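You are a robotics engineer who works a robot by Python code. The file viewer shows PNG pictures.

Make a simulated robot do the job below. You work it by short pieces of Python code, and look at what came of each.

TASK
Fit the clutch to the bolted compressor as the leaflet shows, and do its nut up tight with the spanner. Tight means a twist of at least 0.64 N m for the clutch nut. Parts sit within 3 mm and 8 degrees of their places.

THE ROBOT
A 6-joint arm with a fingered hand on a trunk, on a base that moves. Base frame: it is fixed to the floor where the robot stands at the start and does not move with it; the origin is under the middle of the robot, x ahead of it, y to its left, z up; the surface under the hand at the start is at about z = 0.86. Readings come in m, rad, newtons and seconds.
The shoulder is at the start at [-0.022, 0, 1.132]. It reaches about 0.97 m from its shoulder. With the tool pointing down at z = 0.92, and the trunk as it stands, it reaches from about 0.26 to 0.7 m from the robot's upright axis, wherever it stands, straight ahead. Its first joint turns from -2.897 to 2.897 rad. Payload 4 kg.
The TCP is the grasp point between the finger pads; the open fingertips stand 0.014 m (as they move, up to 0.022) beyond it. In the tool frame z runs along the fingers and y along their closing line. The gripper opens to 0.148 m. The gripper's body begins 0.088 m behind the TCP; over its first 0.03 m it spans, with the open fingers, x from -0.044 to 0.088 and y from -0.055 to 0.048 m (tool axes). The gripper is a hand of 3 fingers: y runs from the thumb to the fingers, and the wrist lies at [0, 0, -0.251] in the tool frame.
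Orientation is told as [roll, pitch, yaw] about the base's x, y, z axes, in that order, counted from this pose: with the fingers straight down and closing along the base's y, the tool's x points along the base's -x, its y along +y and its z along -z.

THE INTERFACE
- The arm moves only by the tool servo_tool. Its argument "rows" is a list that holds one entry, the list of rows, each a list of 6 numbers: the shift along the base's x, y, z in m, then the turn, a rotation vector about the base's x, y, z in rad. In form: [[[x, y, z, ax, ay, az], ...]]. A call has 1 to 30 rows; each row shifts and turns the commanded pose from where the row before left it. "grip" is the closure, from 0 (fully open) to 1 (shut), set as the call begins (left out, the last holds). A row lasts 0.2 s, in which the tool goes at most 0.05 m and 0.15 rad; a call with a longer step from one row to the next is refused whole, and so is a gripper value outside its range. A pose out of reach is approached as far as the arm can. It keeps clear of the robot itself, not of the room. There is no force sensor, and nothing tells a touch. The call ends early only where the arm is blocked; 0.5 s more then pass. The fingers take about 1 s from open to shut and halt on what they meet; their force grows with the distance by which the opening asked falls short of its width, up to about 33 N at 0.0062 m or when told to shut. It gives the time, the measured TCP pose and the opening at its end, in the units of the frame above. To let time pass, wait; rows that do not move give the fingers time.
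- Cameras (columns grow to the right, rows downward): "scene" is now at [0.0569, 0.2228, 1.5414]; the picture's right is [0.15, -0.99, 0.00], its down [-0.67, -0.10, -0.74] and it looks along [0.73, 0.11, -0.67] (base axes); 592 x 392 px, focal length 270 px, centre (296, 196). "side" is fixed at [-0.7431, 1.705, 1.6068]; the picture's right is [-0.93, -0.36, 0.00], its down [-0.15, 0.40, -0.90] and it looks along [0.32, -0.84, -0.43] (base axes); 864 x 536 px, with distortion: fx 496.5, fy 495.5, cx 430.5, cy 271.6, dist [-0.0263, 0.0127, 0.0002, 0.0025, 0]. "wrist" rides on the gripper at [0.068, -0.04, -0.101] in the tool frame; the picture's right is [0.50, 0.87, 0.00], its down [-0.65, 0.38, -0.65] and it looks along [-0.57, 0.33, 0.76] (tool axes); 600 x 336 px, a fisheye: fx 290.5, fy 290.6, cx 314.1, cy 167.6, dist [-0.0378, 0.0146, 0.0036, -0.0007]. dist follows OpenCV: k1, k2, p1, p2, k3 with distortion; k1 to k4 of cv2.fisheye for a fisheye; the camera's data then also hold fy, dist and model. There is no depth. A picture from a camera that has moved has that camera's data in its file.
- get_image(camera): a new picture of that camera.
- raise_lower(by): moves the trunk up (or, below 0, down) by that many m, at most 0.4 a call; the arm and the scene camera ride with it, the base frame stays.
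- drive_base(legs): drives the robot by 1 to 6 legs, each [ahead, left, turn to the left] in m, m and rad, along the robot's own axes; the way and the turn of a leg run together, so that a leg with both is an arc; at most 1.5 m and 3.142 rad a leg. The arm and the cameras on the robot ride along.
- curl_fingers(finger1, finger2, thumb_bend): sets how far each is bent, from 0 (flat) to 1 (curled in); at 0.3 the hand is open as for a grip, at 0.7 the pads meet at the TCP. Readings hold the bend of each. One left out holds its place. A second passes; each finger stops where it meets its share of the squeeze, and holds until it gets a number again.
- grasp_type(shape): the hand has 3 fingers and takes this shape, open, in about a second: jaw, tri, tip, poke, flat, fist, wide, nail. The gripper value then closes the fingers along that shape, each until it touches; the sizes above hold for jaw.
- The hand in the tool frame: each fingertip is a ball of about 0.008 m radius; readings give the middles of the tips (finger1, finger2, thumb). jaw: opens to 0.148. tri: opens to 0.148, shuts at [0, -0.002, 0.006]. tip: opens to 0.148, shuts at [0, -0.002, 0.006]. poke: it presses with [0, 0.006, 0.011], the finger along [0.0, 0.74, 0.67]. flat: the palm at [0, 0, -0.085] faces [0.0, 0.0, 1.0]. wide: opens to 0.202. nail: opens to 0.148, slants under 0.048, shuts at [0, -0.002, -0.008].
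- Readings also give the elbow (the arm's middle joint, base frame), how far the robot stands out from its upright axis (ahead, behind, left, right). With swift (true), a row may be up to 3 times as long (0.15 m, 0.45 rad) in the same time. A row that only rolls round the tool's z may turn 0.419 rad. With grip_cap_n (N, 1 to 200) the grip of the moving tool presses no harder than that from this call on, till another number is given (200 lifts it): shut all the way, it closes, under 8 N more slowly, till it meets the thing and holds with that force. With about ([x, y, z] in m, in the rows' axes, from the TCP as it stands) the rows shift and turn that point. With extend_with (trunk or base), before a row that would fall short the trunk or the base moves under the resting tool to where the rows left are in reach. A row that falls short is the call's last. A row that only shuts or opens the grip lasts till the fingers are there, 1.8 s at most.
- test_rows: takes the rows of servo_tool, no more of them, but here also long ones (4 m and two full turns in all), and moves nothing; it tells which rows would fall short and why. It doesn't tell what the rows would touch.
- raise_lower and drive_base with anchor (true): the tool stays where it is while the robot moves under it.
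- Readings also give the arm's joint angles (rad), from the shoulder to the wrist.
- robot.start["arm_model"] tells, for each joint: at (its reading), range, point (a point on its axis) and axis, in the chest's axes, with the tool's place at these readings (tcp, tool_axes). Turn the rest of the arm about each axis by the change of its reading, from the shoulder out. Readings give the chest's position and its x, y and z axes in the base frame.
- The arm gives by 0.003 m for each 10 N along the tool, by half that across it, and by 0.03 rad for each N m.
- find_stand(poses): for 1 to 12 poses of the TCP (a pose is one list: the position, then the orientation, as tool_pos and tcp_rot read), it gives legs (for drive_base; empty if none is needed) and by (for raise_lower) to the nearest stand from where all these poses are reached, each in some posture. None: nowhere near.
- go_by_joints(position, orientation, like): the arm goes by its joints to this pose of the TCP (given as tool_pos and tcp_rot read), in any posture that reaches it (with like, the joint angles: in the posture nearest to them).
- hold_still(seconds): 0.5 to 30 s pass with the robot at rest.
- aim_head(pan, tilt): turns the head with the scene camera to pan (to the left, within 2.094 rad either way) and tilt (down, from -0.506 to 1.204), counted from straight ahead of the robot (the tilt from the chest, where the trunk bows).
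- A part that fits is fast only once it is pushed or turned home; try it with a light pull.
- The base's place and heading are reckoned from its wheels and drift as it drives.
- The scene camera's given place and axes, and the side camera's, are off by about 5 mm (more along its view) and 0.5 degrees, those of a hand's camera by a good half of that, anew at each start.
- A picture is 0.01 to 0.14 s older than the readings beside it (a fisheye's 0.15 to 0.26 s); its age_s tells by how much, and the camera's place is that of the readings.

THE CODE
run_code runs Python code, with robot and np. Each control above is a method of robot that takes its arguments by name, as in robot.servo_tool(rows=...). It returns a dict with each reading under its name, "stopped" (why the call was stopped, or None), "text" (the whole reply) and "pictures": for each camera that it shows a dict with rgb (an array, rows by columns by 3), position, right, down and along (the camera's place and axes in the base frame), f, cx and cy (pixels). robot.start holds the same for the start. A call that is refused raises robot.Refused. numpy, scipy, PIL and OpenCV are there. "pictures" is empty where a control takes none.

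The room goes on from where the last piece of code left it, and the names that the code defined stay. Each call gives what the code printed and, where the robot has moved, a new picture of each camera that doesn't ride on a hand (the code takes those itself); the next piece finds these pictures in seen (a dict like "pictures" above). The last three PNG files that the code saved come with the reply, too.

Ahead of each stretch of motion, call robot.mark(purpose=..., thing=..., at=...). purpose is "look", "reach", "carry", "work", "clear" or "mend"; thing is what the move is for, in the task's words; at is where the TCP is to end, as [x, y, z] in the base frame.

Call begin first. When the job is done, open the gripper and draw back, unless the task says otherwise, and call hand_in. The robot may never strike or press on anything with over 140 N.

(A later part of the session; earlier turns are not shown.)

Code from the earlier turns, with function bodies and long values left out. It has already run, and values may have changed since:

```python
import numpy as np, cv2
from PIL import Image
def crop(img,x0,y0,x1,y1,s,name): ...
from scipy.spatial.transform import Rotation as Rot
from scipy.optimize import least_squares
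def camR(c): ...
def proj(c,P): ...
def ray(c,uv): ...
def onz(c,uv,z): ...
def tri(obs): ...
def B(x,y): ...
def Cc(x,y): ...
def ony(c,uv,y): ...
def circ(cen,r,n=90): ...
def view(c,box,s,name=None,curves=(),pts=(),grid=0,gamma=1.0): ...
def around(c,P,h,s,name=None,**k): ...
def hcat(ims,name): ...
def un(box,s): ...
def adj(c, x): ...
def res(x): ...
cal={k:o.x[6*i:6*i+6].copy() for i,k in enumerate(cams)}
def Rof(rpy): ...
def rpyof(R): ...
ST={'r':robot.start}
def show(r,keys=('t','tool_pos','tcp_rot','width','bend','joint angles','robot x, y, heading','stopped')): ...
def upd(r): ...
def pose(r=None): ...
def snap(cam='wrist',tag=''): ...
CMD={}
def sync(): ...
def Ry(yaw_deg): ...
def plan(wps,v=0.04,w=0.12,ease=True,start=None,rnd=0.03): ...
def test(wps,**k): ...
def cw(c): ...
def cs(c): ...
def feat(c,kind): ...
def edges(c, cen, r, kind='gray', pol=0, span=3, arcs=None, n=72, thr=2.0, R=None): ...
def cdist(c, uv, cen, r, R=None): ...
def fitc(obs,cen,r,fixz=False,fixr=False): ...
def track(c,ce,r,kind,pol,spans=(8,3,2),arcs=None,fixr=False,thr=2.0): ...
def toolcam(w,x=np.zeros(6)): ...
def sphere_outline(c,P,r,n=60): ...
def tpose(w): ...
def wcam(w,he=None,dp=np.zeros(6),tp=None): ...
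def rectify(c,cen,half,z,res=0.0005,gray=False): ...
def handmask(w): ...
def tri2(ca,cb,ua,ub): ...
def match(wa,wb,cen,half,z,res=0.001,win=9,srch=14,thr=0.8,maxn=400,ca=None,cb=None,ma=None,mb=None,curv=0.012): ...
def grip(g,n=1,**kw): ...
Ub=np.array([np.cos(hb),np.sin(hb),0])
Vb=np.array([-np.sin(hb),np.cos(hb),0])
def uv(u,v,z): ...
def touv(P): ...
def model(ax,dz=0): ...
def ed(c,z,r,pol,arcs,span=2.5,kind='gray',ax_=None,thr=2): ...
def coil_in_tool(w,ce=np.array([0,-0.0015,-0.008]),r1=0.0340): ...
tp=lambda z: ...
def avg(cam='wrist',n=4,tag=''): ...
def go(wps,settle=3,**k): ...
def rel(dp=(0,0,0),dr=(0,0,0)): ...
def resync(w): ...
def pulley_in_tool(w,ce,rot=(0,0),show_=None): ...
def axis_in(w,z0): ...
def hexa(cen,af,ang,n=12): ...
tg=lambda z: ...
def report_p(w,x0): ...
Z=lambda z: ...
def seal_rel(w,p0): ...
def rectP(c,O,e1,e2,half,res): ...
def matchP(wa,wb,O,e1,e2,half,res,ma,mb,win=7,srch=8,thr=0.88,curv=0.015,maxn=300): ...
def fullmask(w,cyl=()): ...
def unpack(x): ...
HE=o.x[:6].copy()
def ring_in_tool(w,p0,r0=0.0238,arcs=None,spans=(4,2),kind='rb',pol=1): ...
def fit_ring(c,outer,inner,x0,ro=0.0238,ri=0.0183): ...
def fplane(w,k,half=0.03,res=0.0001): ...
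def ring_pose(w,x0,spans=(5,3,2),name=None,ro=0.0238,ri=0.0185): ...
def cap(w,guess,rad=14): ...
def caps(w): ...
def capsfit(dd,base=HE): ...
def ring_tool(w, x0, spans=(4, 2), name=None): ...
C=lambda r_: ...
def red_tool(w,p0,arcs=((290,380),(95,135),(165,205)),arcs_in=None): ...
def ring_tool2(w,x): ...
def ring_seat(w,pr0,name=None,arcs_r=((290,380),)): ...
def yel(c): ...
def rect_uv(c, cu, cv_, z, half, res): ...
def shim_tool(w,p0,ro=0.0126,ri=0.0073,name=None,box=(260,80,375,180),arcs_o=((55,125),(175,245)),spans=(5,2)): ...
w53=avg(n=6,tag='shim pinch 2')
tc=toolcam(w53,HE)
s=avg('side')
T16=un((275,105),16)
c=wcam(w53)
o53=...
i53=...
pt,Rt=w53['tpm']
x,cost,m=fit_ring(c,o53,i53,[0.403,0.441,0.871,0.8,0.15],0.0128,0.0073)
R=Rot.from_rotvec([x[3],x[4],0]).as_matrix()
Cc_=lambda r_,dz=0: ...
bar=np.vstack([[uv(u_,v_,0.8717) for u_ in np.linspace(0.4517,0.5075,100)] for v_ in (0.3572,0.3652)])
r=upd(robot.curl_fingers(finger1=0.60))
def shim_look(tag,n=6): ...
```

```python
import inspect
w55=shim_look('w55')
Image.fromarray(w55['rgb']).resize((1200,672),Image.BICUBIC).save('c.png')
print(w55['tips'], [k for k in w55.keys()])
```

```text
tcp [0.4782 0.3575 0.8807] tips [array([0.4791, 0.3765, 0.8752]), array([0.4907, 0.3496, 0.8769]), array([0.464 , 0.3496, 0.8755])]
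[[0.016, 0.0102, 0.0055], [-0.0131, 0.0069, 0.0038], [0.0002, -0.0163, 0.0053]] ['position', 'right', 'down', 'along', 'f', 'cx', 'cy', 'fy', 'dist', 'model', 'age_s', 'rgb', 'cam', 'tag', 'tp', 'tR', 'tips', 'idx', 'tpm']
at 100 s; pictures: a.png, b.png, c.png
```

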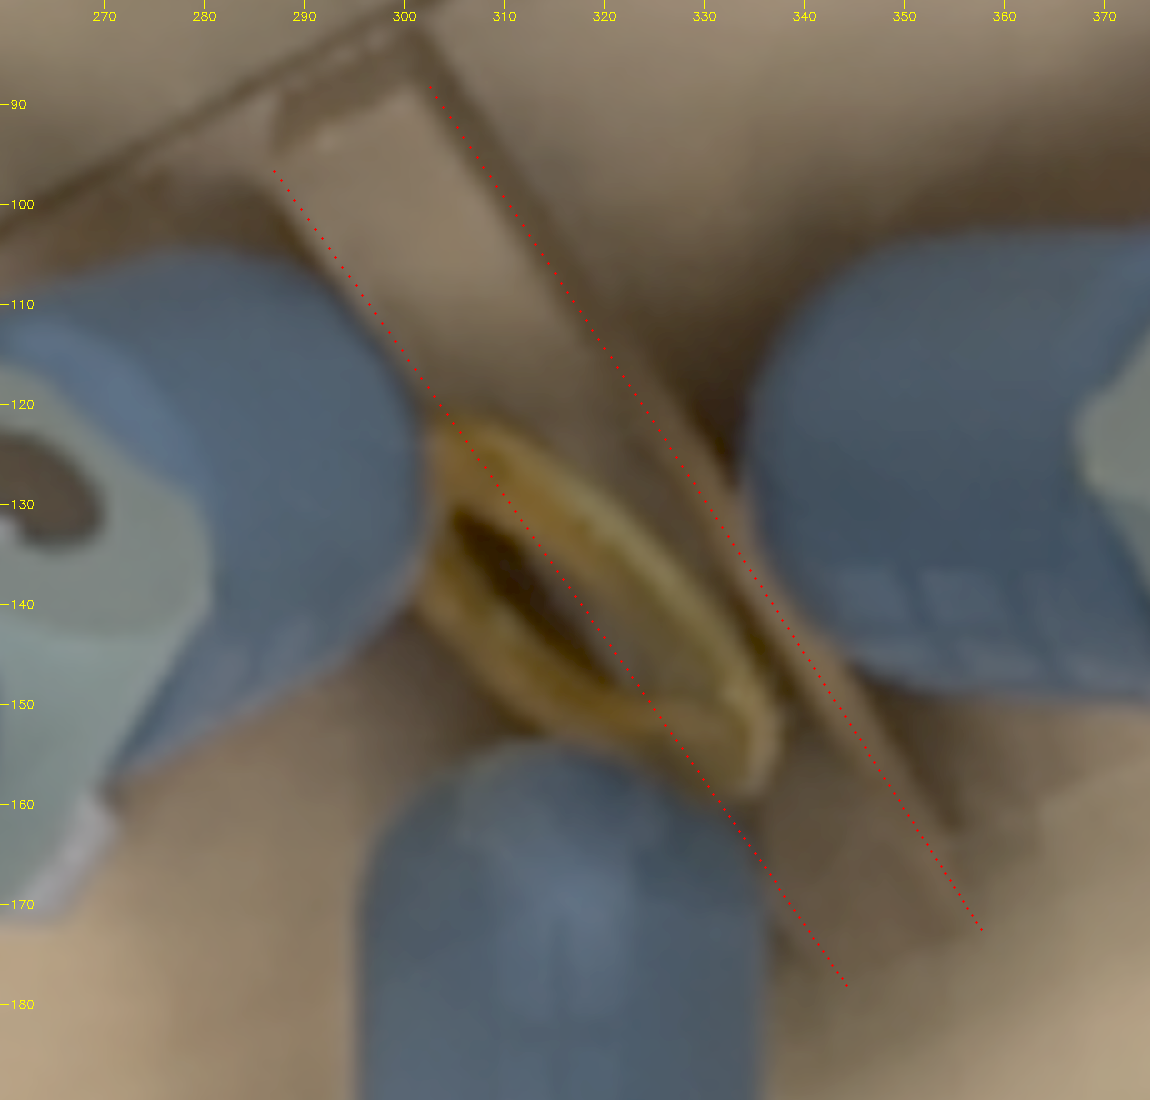

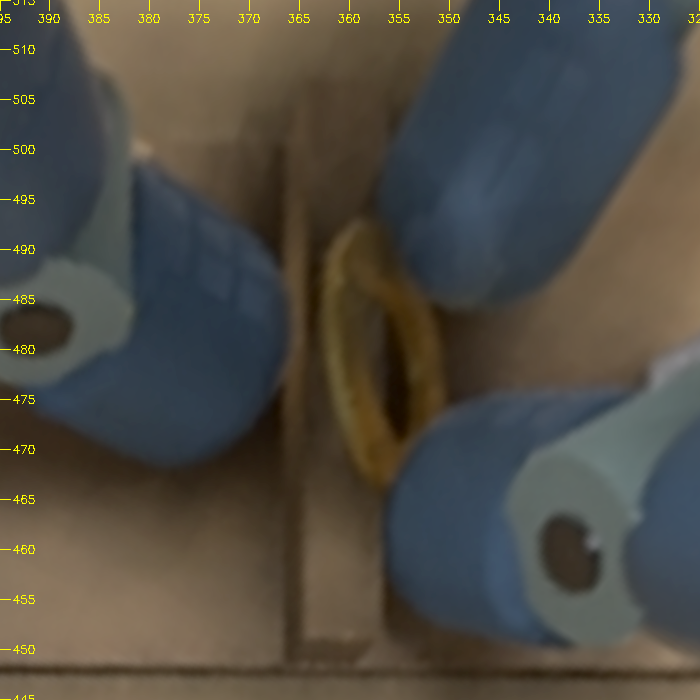

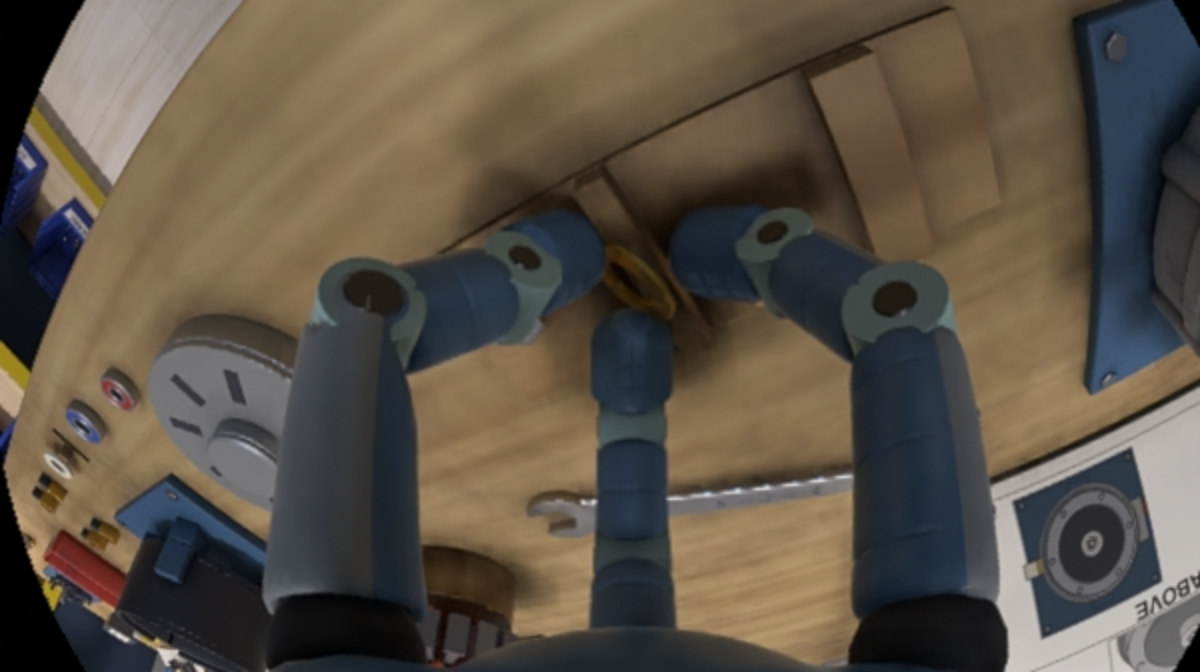

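```python
resync(w55)
P0=CMD['p'].copy(); R0=CMD['R'].copy(); print(touv(P0), ST['r']['tool_pos'])
def duv(du,dv,dz): return (Ub*du+Vb*dv+np.array([0,0,dz]))/1000
robot.mark(purpose='mend',thing='shim',at=list(map(float,P0+duv(1,7.8,4.2))))
r=go([(P0+duv(0.6,1.4,2.2),None),(P0+duv(1,3.3,3.3),None)],v=0.002)
print(r['fingertips'])
w56=shim_look('w56')
```

```text
[0.4782 0.3575 0.8807] [0.4029, 0.4408, 0.8805]
t: 102.2 | tool_pos: [0.4026, 0.444, 0.884] | tcp_rot: [-0.003, 0.001, -0.86] | width: 0.0216 | bend: [0.61, 0.67, 0.64] | joint angles: [0.185, 0.375, 0.0, 2.269, 0.058, 0.375, -0.761] | robot x, y, heading: [0.0491, 0.449, 0.182] | stopped: None
   err mm [-0.3 -0.4 -0. ] rot mrad [  -2.    2. -860.]
[[0.022, 0.0133, 0.0057], [-0.0147, 0.0069, 0.0047], [0.0, -0.0153, 0.0041]]
tcp [0.4788 0.3607 0.8842] tips [array([0.49  , 0.3838, 0.8784]), array([0.487 , 0.3467, 0.8794]), array([0.4636, 0.3593, 0.8801])]
at 102 s; pictures: scene, side, a.png, b.png
```

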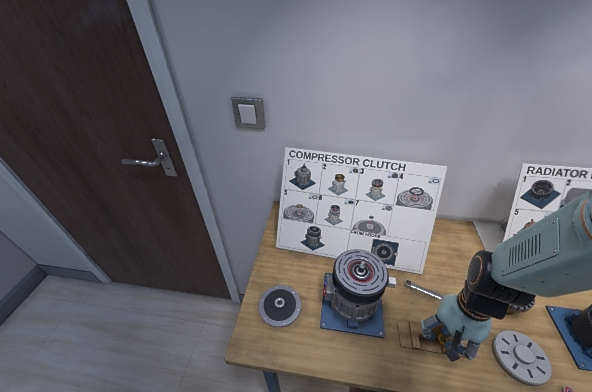

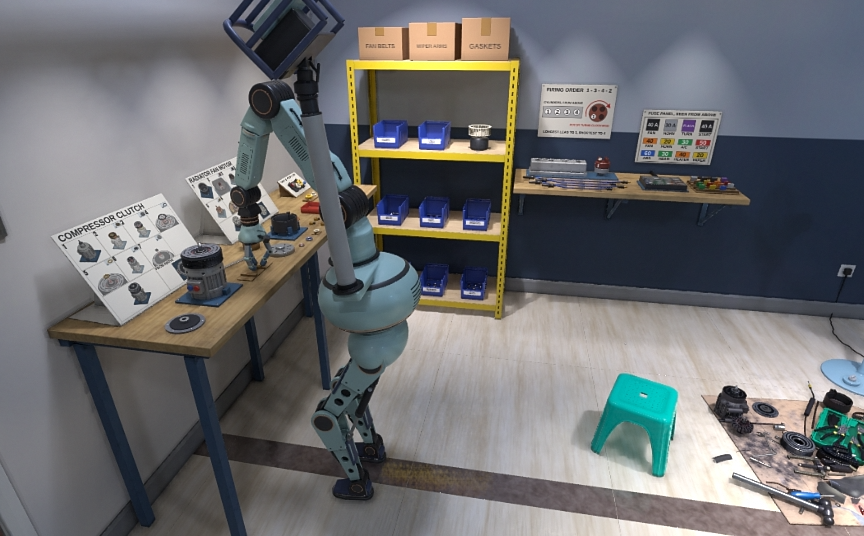

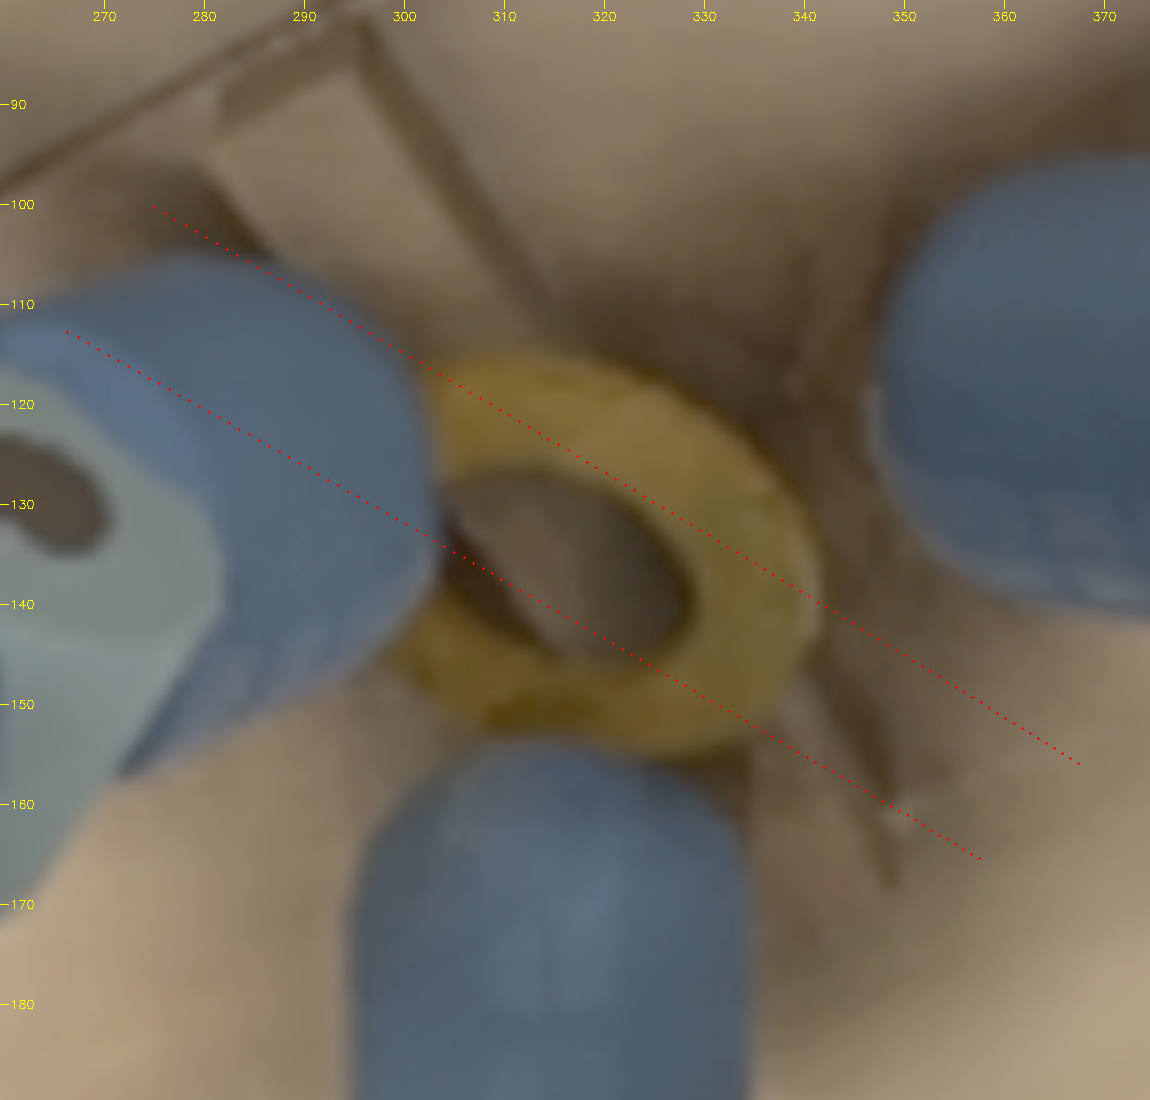

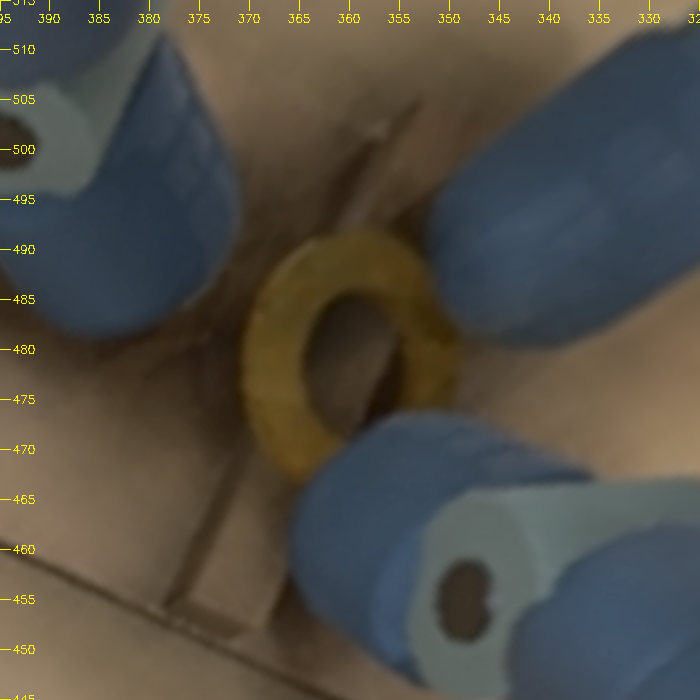

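```python
Rsh=R0.copy(); Psh=P0.copy()
R0=np.diag([-1.,1.,-1.])
print(rpyof(Rsh), rpyof(CMD['R']), pose())
w56=shim_look('w56')
```

```text
[-0.0022  0.0008 -0.8602] [-0.0022  0.0008 -0.8602] (array([0.4026, 0.444 , 0.884 ]), array([[-0.6524,  0.7578, -0.0029],
       [ 0.7578,  0.6524, -0.0012],
       [ 0.001 , -0.003 , -1.    ]]))
tcp [0.4788 0.3607 0.8842] tips [array([0.4794, 0.3864, 0.8785]), array([0.4921, 0.3514, 0.8794]), array([0.4655, 0.3531, 0.8801])]
at 102 s; pictures: a.png, b.png
```

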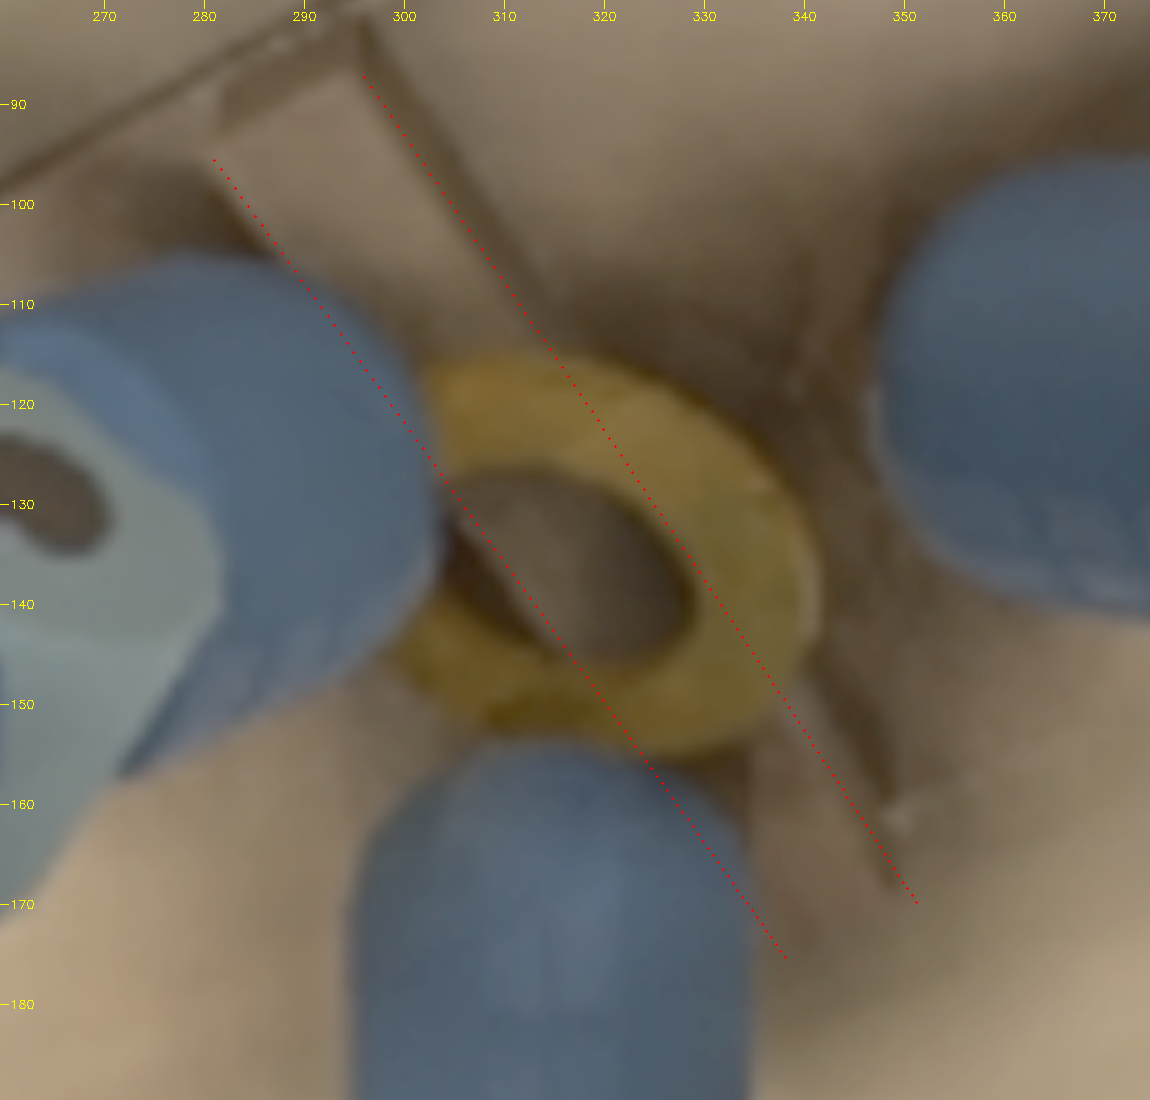

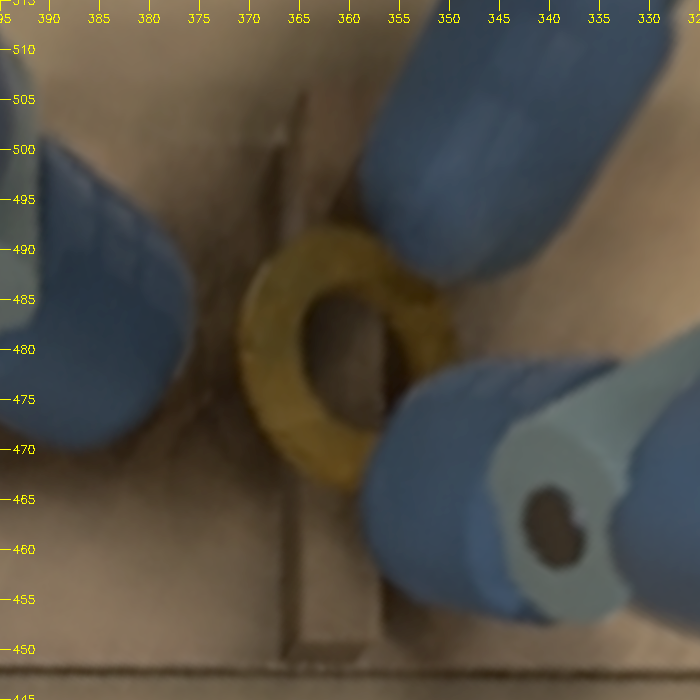

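```python
def shim_w(w,x0,ro=0.01275,ri=0.0073,arcs_o=((-10,175),),arcs_i=((-60,170),),name='a.png',box=(270,90,370,180),free=True,spans=(4,2,2)):
    c=wcam(w); y=yel(c); x=np.array(x0,float)
    for sp in spans:
        R=Rot.from_rotvec([x[3],x[4],0]).as_matrix()
        eo=edges(y,x[:3],ro,'gray',-1,sp,arcs_o,thr=3,R=R).reshape(-1,2); ei=edges(y,x[:3],ri,'gray',1,min(sp,3),arcs_i,thr=3,R=R).reshape(-1,2)
        def f(z):
            R=Rot.from_rotvec([z[3],z[4],0]).as_matrix()
            return np.r_[cdist(c,eo,z[:3],ro,R),cdist(c,ei,z[:3],ri,R),(z[2]-x0[2])/0.0005,z[3:]*(0 if free else 1e3)]
        o=least_squares(f,x,loss='soft_l1',f_scale=0.4,x_scale=[1e-3]*3+[.05]*2); x=o.x
    R=Rot.from_rotvec([x[3],x[4],0]).as_matrix(); cc=lambda r,n: x[:3]+circ((0,0,0),r,n)@R.T
    bar=np.vstack([[uv(u_,v_,0.8717) for u_ in np.linspace(0.4517,0.5075,100)] for v_ in (0.3572,0.3652)])
    pt,Rt=w['tpm']
    view(c,box,10,name,curves=[cc(ro,90),cc(ri,50),bar]+[sphere_outline(c,pt+Rt@np.array(t),0.008) for t in w['tips']],grid=10,gamma=0.6)
    n=R[:,2]; print('shim',touv(x[:3]),'normal u,v deg',np.degrees(np.arcsin([n@Ub,n@Vb])).round(1),'res',np.median(np.abs(o.fun)).round(2),len(eo),len(ei)); return x
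x=shim_w(w56,np.r_[uv(0.479,0.3595,0.8735),(Ub*0.25)[:2]])
```

```text
shim [0.4772 0.3595 0.8736] normal u,v deg [ -1.2 -23.8] res 0.74 31 38
at 102 s; pictures: a.png
```

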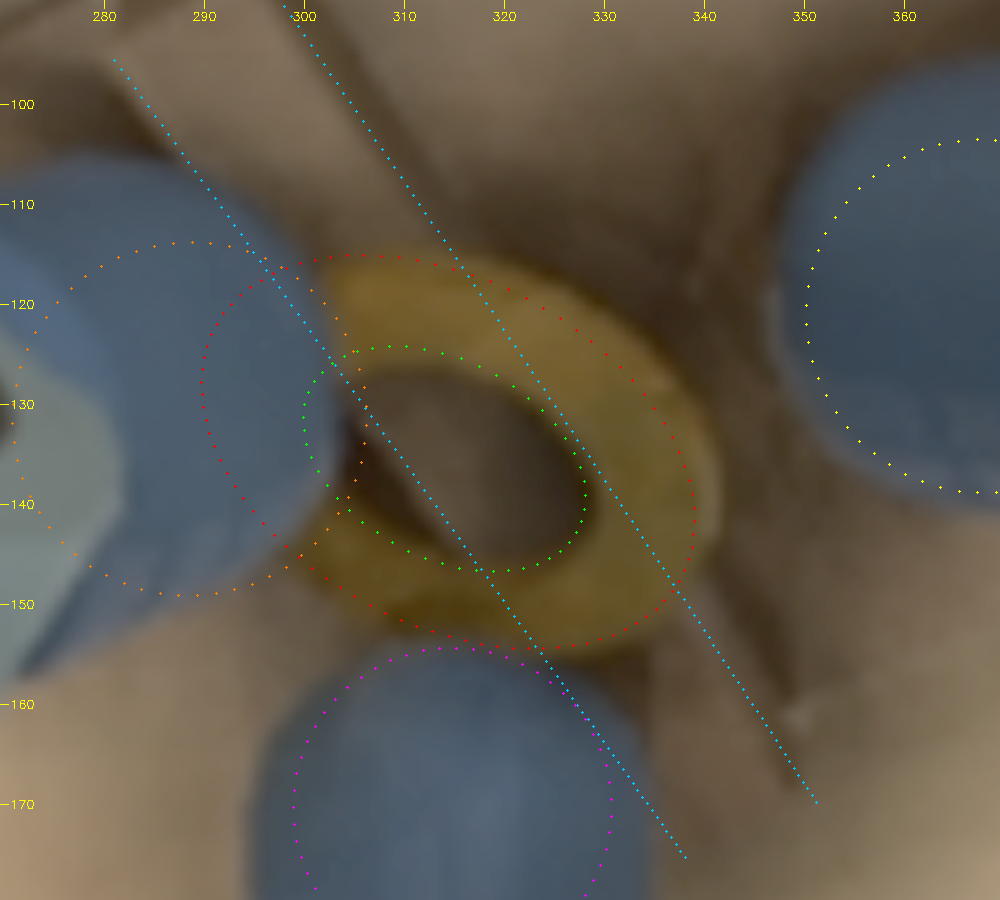

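```python
robot.mark(purpose='mend',thing='shim',at=list(map(float,Psh+duv(1,3.5,8))))
r=go([(Psh+duv(1,3.6,5.3),None),(Psh+duv(0.8,3.2,8),None)],v=0.0025,settle=1)
r=grip(0.765,n=3,grip_cap_n=8)
w57=shim_look('w57')
x=shim_w(w57,np.r_[uv(0.479,0.360,0.8728),0,0],arcs_o=((0,360),),arcs_i=((0,360),),name='c.png')
```

```text
t: 103.1 | tool_pos: [0.4026, 0.4447, 0.8892] | tcp_rot: [-0.003, 0.001, -0.86] | width: 0.0225 | bend: [0.6, 0.67, 0.64] | joint angles: [0.185, 0.365, 0.0, 2.269, 0.058, 0.387, -0.761] | robot x, y, heading: [0.0491, 0.449, 0.182] | stopped: None
   err mm [-0.1  0.4  0.5] rot mrad [-0.  1.  0.]
t: 104.3 | tool_pos: [0.4026, 0.4447, 0.889] | tcp_rot: [-0.003, 0.001, -0.86] | width: 0.0342 | bend: [0.61, 0.61, 0.6] | joint angles: [0.185, 0.365, 0.0, 2.269, 0.058, 0.386, -0.761] | robot x, y, heading: [0.0491, 0.449, 0.182] | stopped: None
   tips [[0.0221, 0.014, 0.0066], [-0.0216, 0.0125, 0.0067], [-0.0002, -0.025, 0.0056]]
tcp [0.4796 0.3607 0.8884] tips [array([0.4807, 0.3868, 0.8818]), array([0.5012, 0.3482, 0.8816]), array([0.458 , 0.348 , 0.8828])]
shim [0.4784 0.3612 0.8728] normal u,v deg [2.7 3.7] res 0.63 66 63
at 104 s; pictures: scene, side, a.png, b.png, c.png
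```

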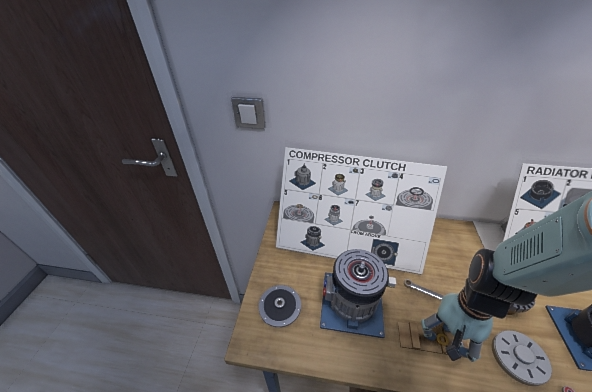

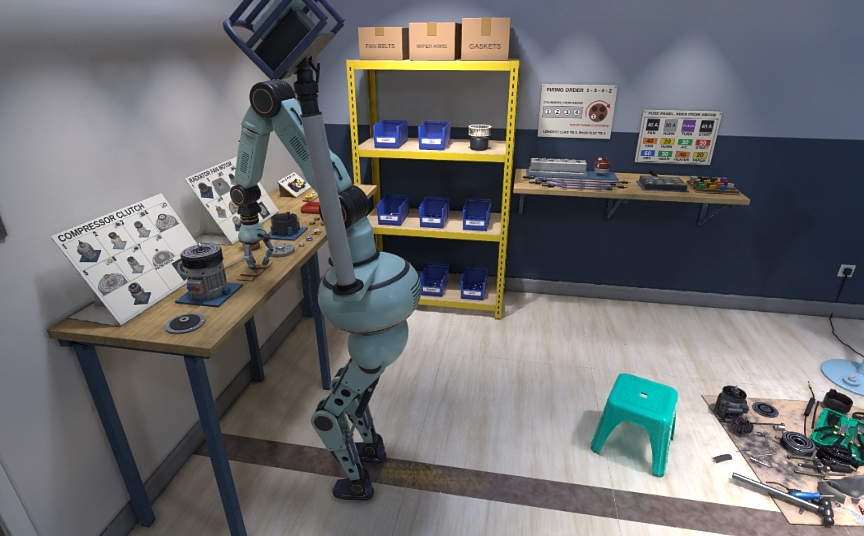

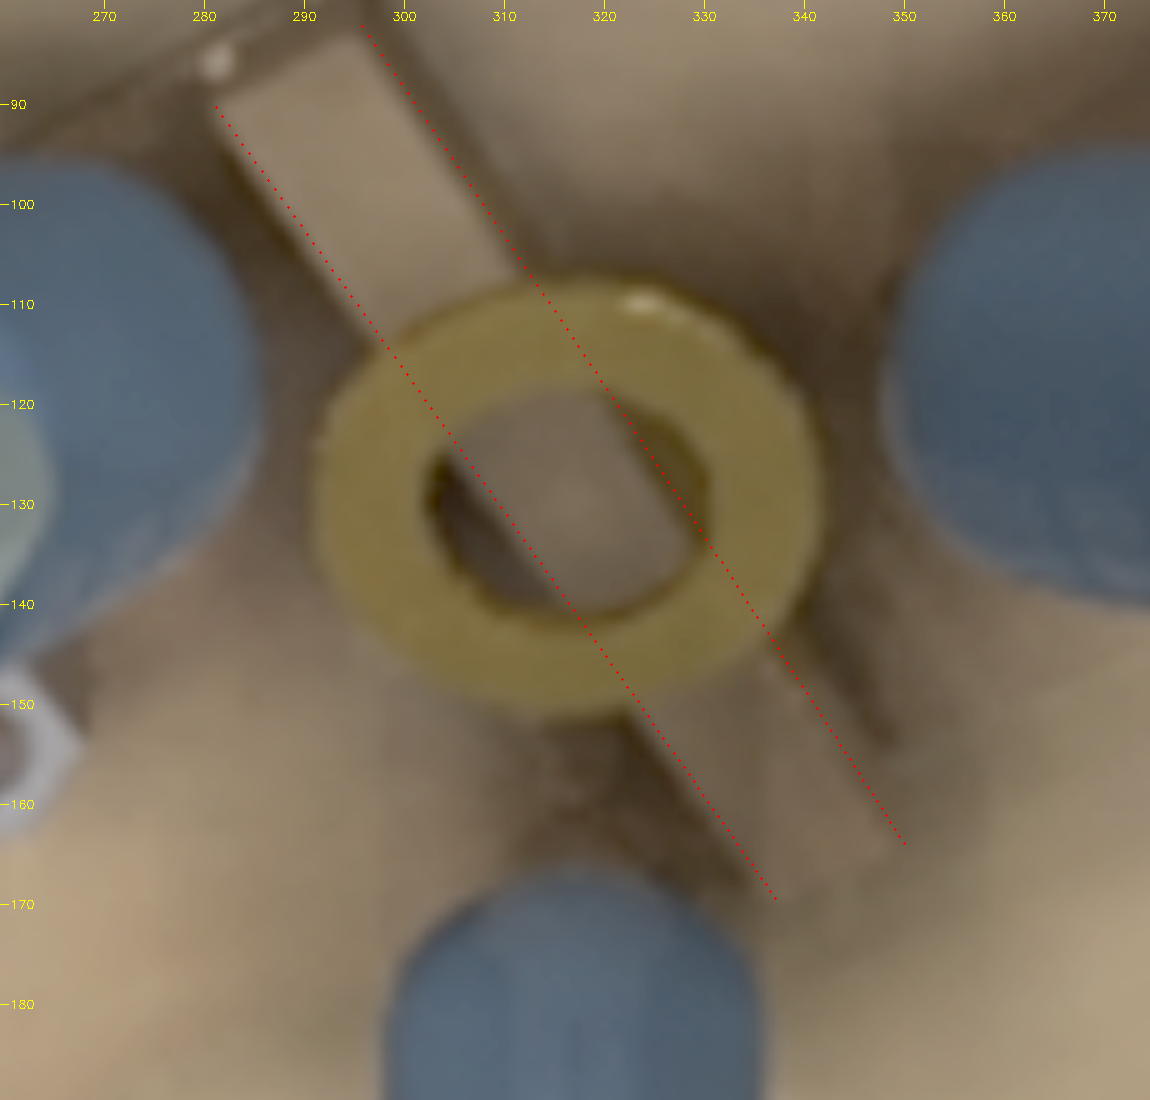

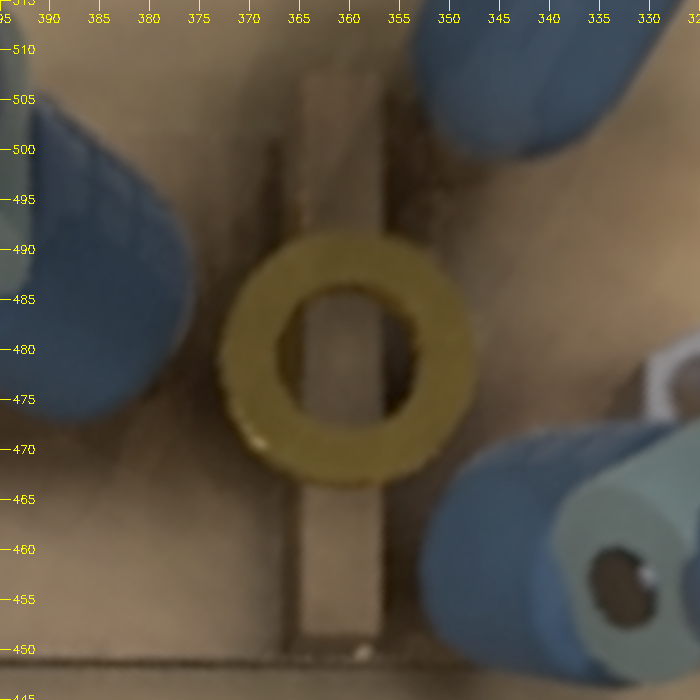

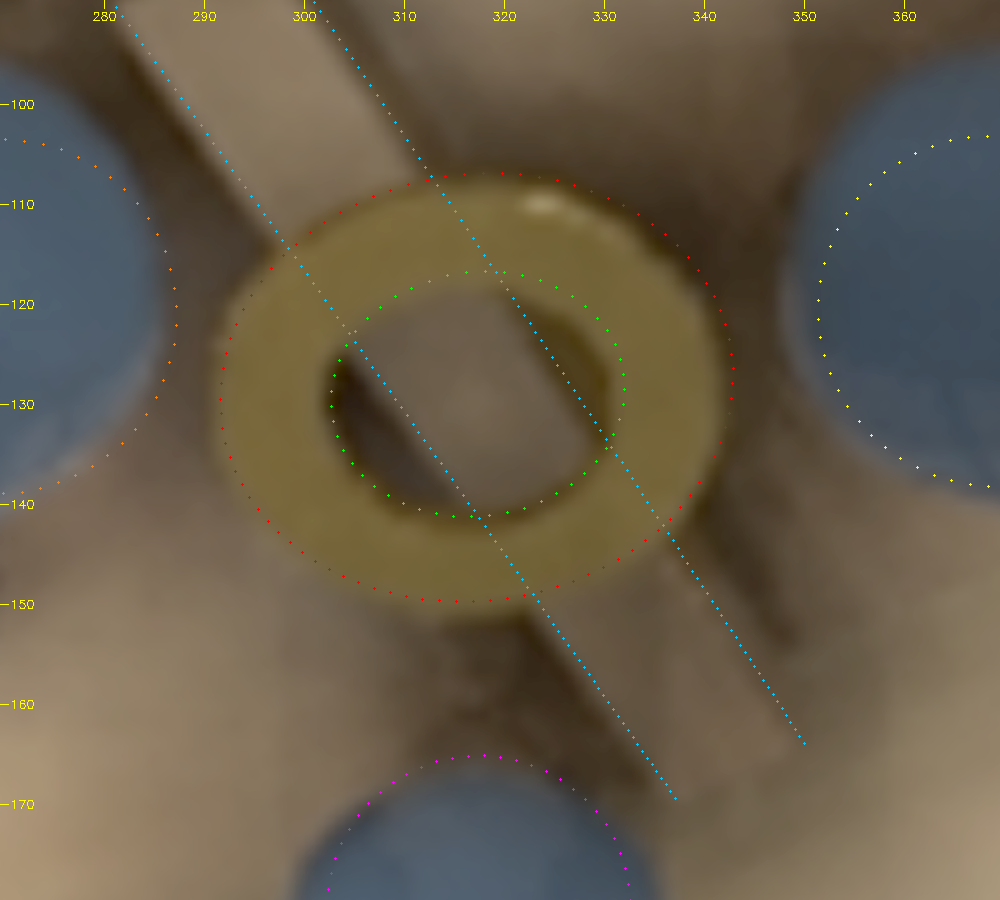

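```python
resync(w57)
tg=uv(0.4790,0.3580,0.8780)
robot.mark(purpose='reach',thing='shim',at=list(map(float,tg)))
r=go([(uv(0.4791,0.3582,0.884),None),(tg,None)],v=0.005,grip=0.74)
print(r['fingertips'])
w58=shim_look('w58')
x=shim_w(w58,np.r_[uv(0.479,0.3605,0.8726),0,0],arcs_o=((0,360),),arcs_i=((0,360),),name='c.png',free=False)
```

```text
t: 106.0 | tool_pos: [0.4029, 0.4428, 0.8781] | tcp_rot: [-0.001, 0.001, -0.86] | width: 0.0385 | bend: [0.6, 0.6, 0.59] | joint angles: [0.19, 0.389, 0.0, 2.271, 0.065, 0.36, -0.773] | robot x, y, heading: [0.0491, 0.449, 0.182] | stopped: None
   err mm [-0.3  1.2  0.1] rot mrad [ 1. -1. -1.]
[[0.0234, 0.0135, 0.0059], [-0.0239, 0.0142, 0.006], [0.0002, -0.0267, 0.0061]]
tcp [0.4794 0.3588 0.8784] tips [array([0.4795, 0.3858, 0.8725]), array([0.5036, 0.3451, 0.8724]), array([0.4562, 0.3456, 0.8723])]
shim [0.4785 0.3615 0.8726] normal u,v deg [-0.  0.] res 0.73 65 64
at 106 s; pictures: scene, side, a.png, b.png, c.png
```

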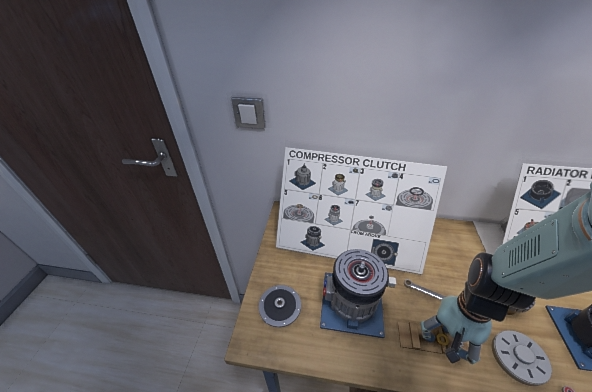

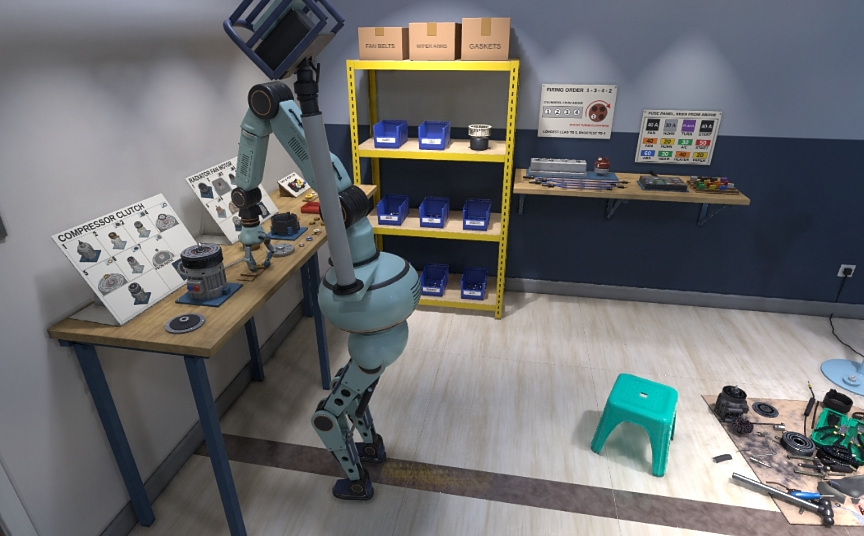

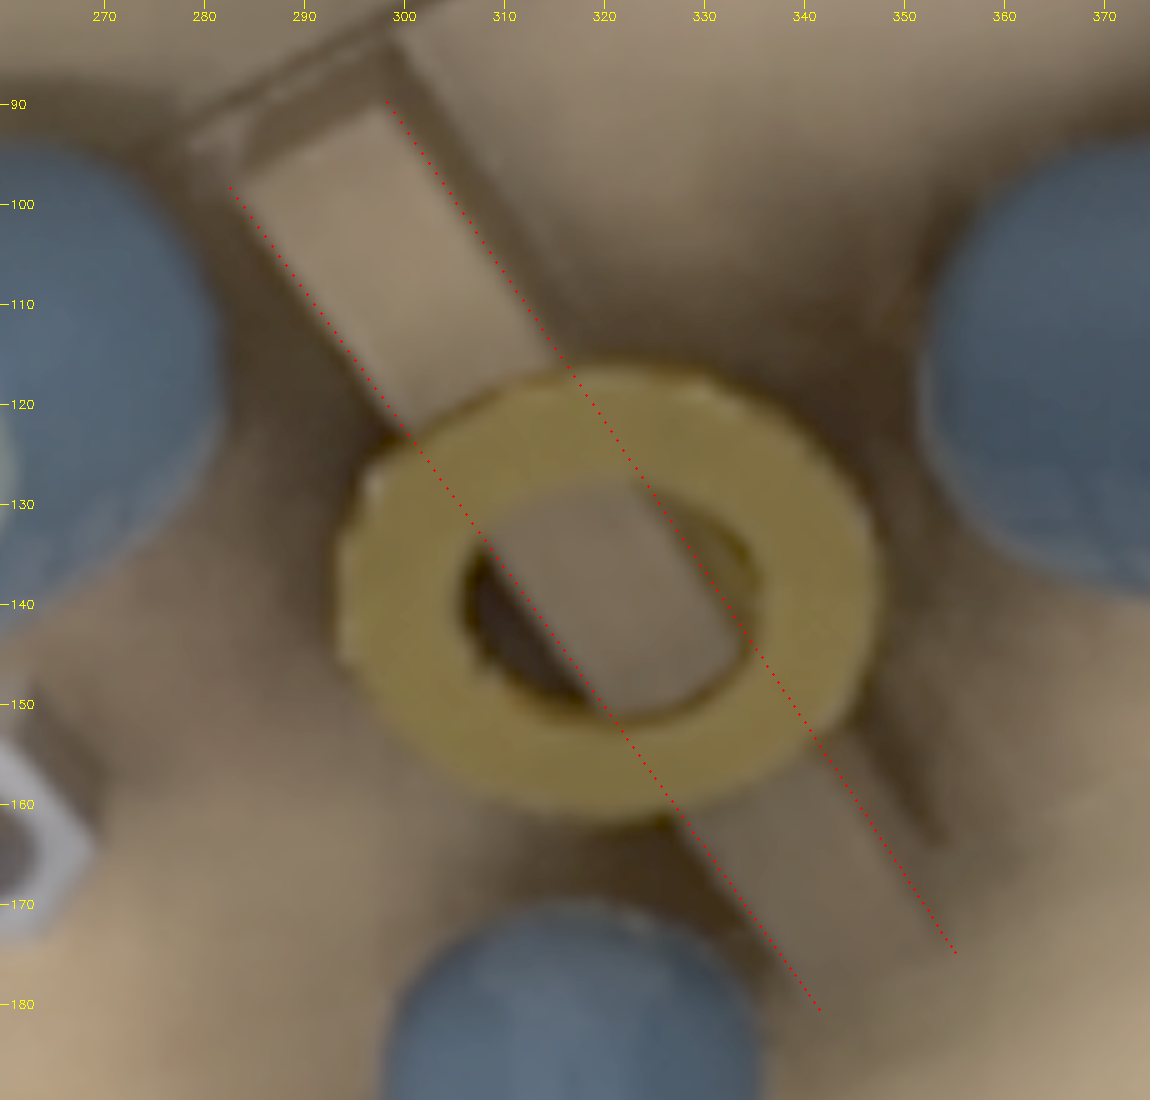

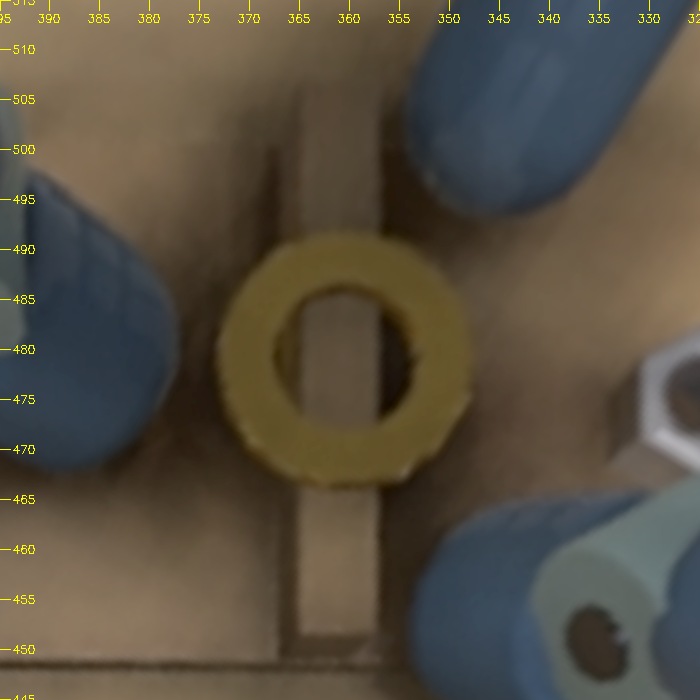

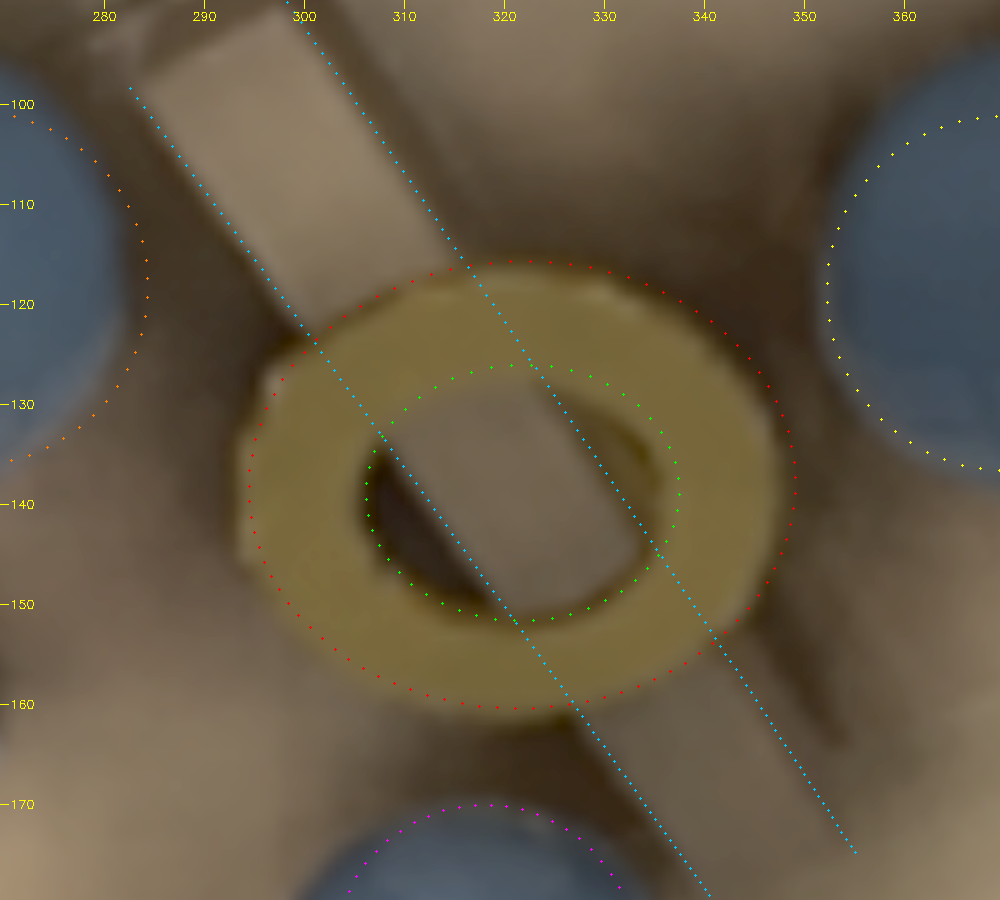

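```python
r=upd(robot.servo_tool(rows=[[[0.]*6]],grip_cap_n=4))
r=upd(robot.curl_fingers(finger1=0.607,finger2=0.640,thumb_bend=0.640)); show(r); print(r['fingertips'])
w59=shim_look('w59')
x=shim_w(w59,np.r_[uv(0.479,0.3605,0.8726),0,0],arcs_o=((0,360),),arcs_i=((0,360),),name='c.png',free=False)
```

```text
t: 107.2 | tool_pos: [0.4026, 0.4429, 0.8799] | tcp_rot: [-0.006, 0.001, -0.858] | width: 0.0282 | bend: [0.6, 0.6, 0.62] | joint angles: [0.19, 0.387, 0.0, 2.269, 0.056, 0.367, -0.764] | robot x, y, heading: [0.0491, 0.4489, 0.182] | stopped: None
[[0.0217, 0.0135, 0.0061], [-0.0227, 0.0134, 0.005], [-0.0005, -0.0246, 0.0066]]
tcp [0.4781 0.3584 0.8794] tips [array([0.479 , 0.384 , 0.8732]), array([0.501 , 0.3454, 0.8743]), array([0.457 , 0.3457, 0.8729])]
shim [0.478  0.3615 0.8726] normal u,v deg [ 0. -0.] res 0.74 68 61
at 107 s; pictures: scene, side, a.png, b.png, c.png
```

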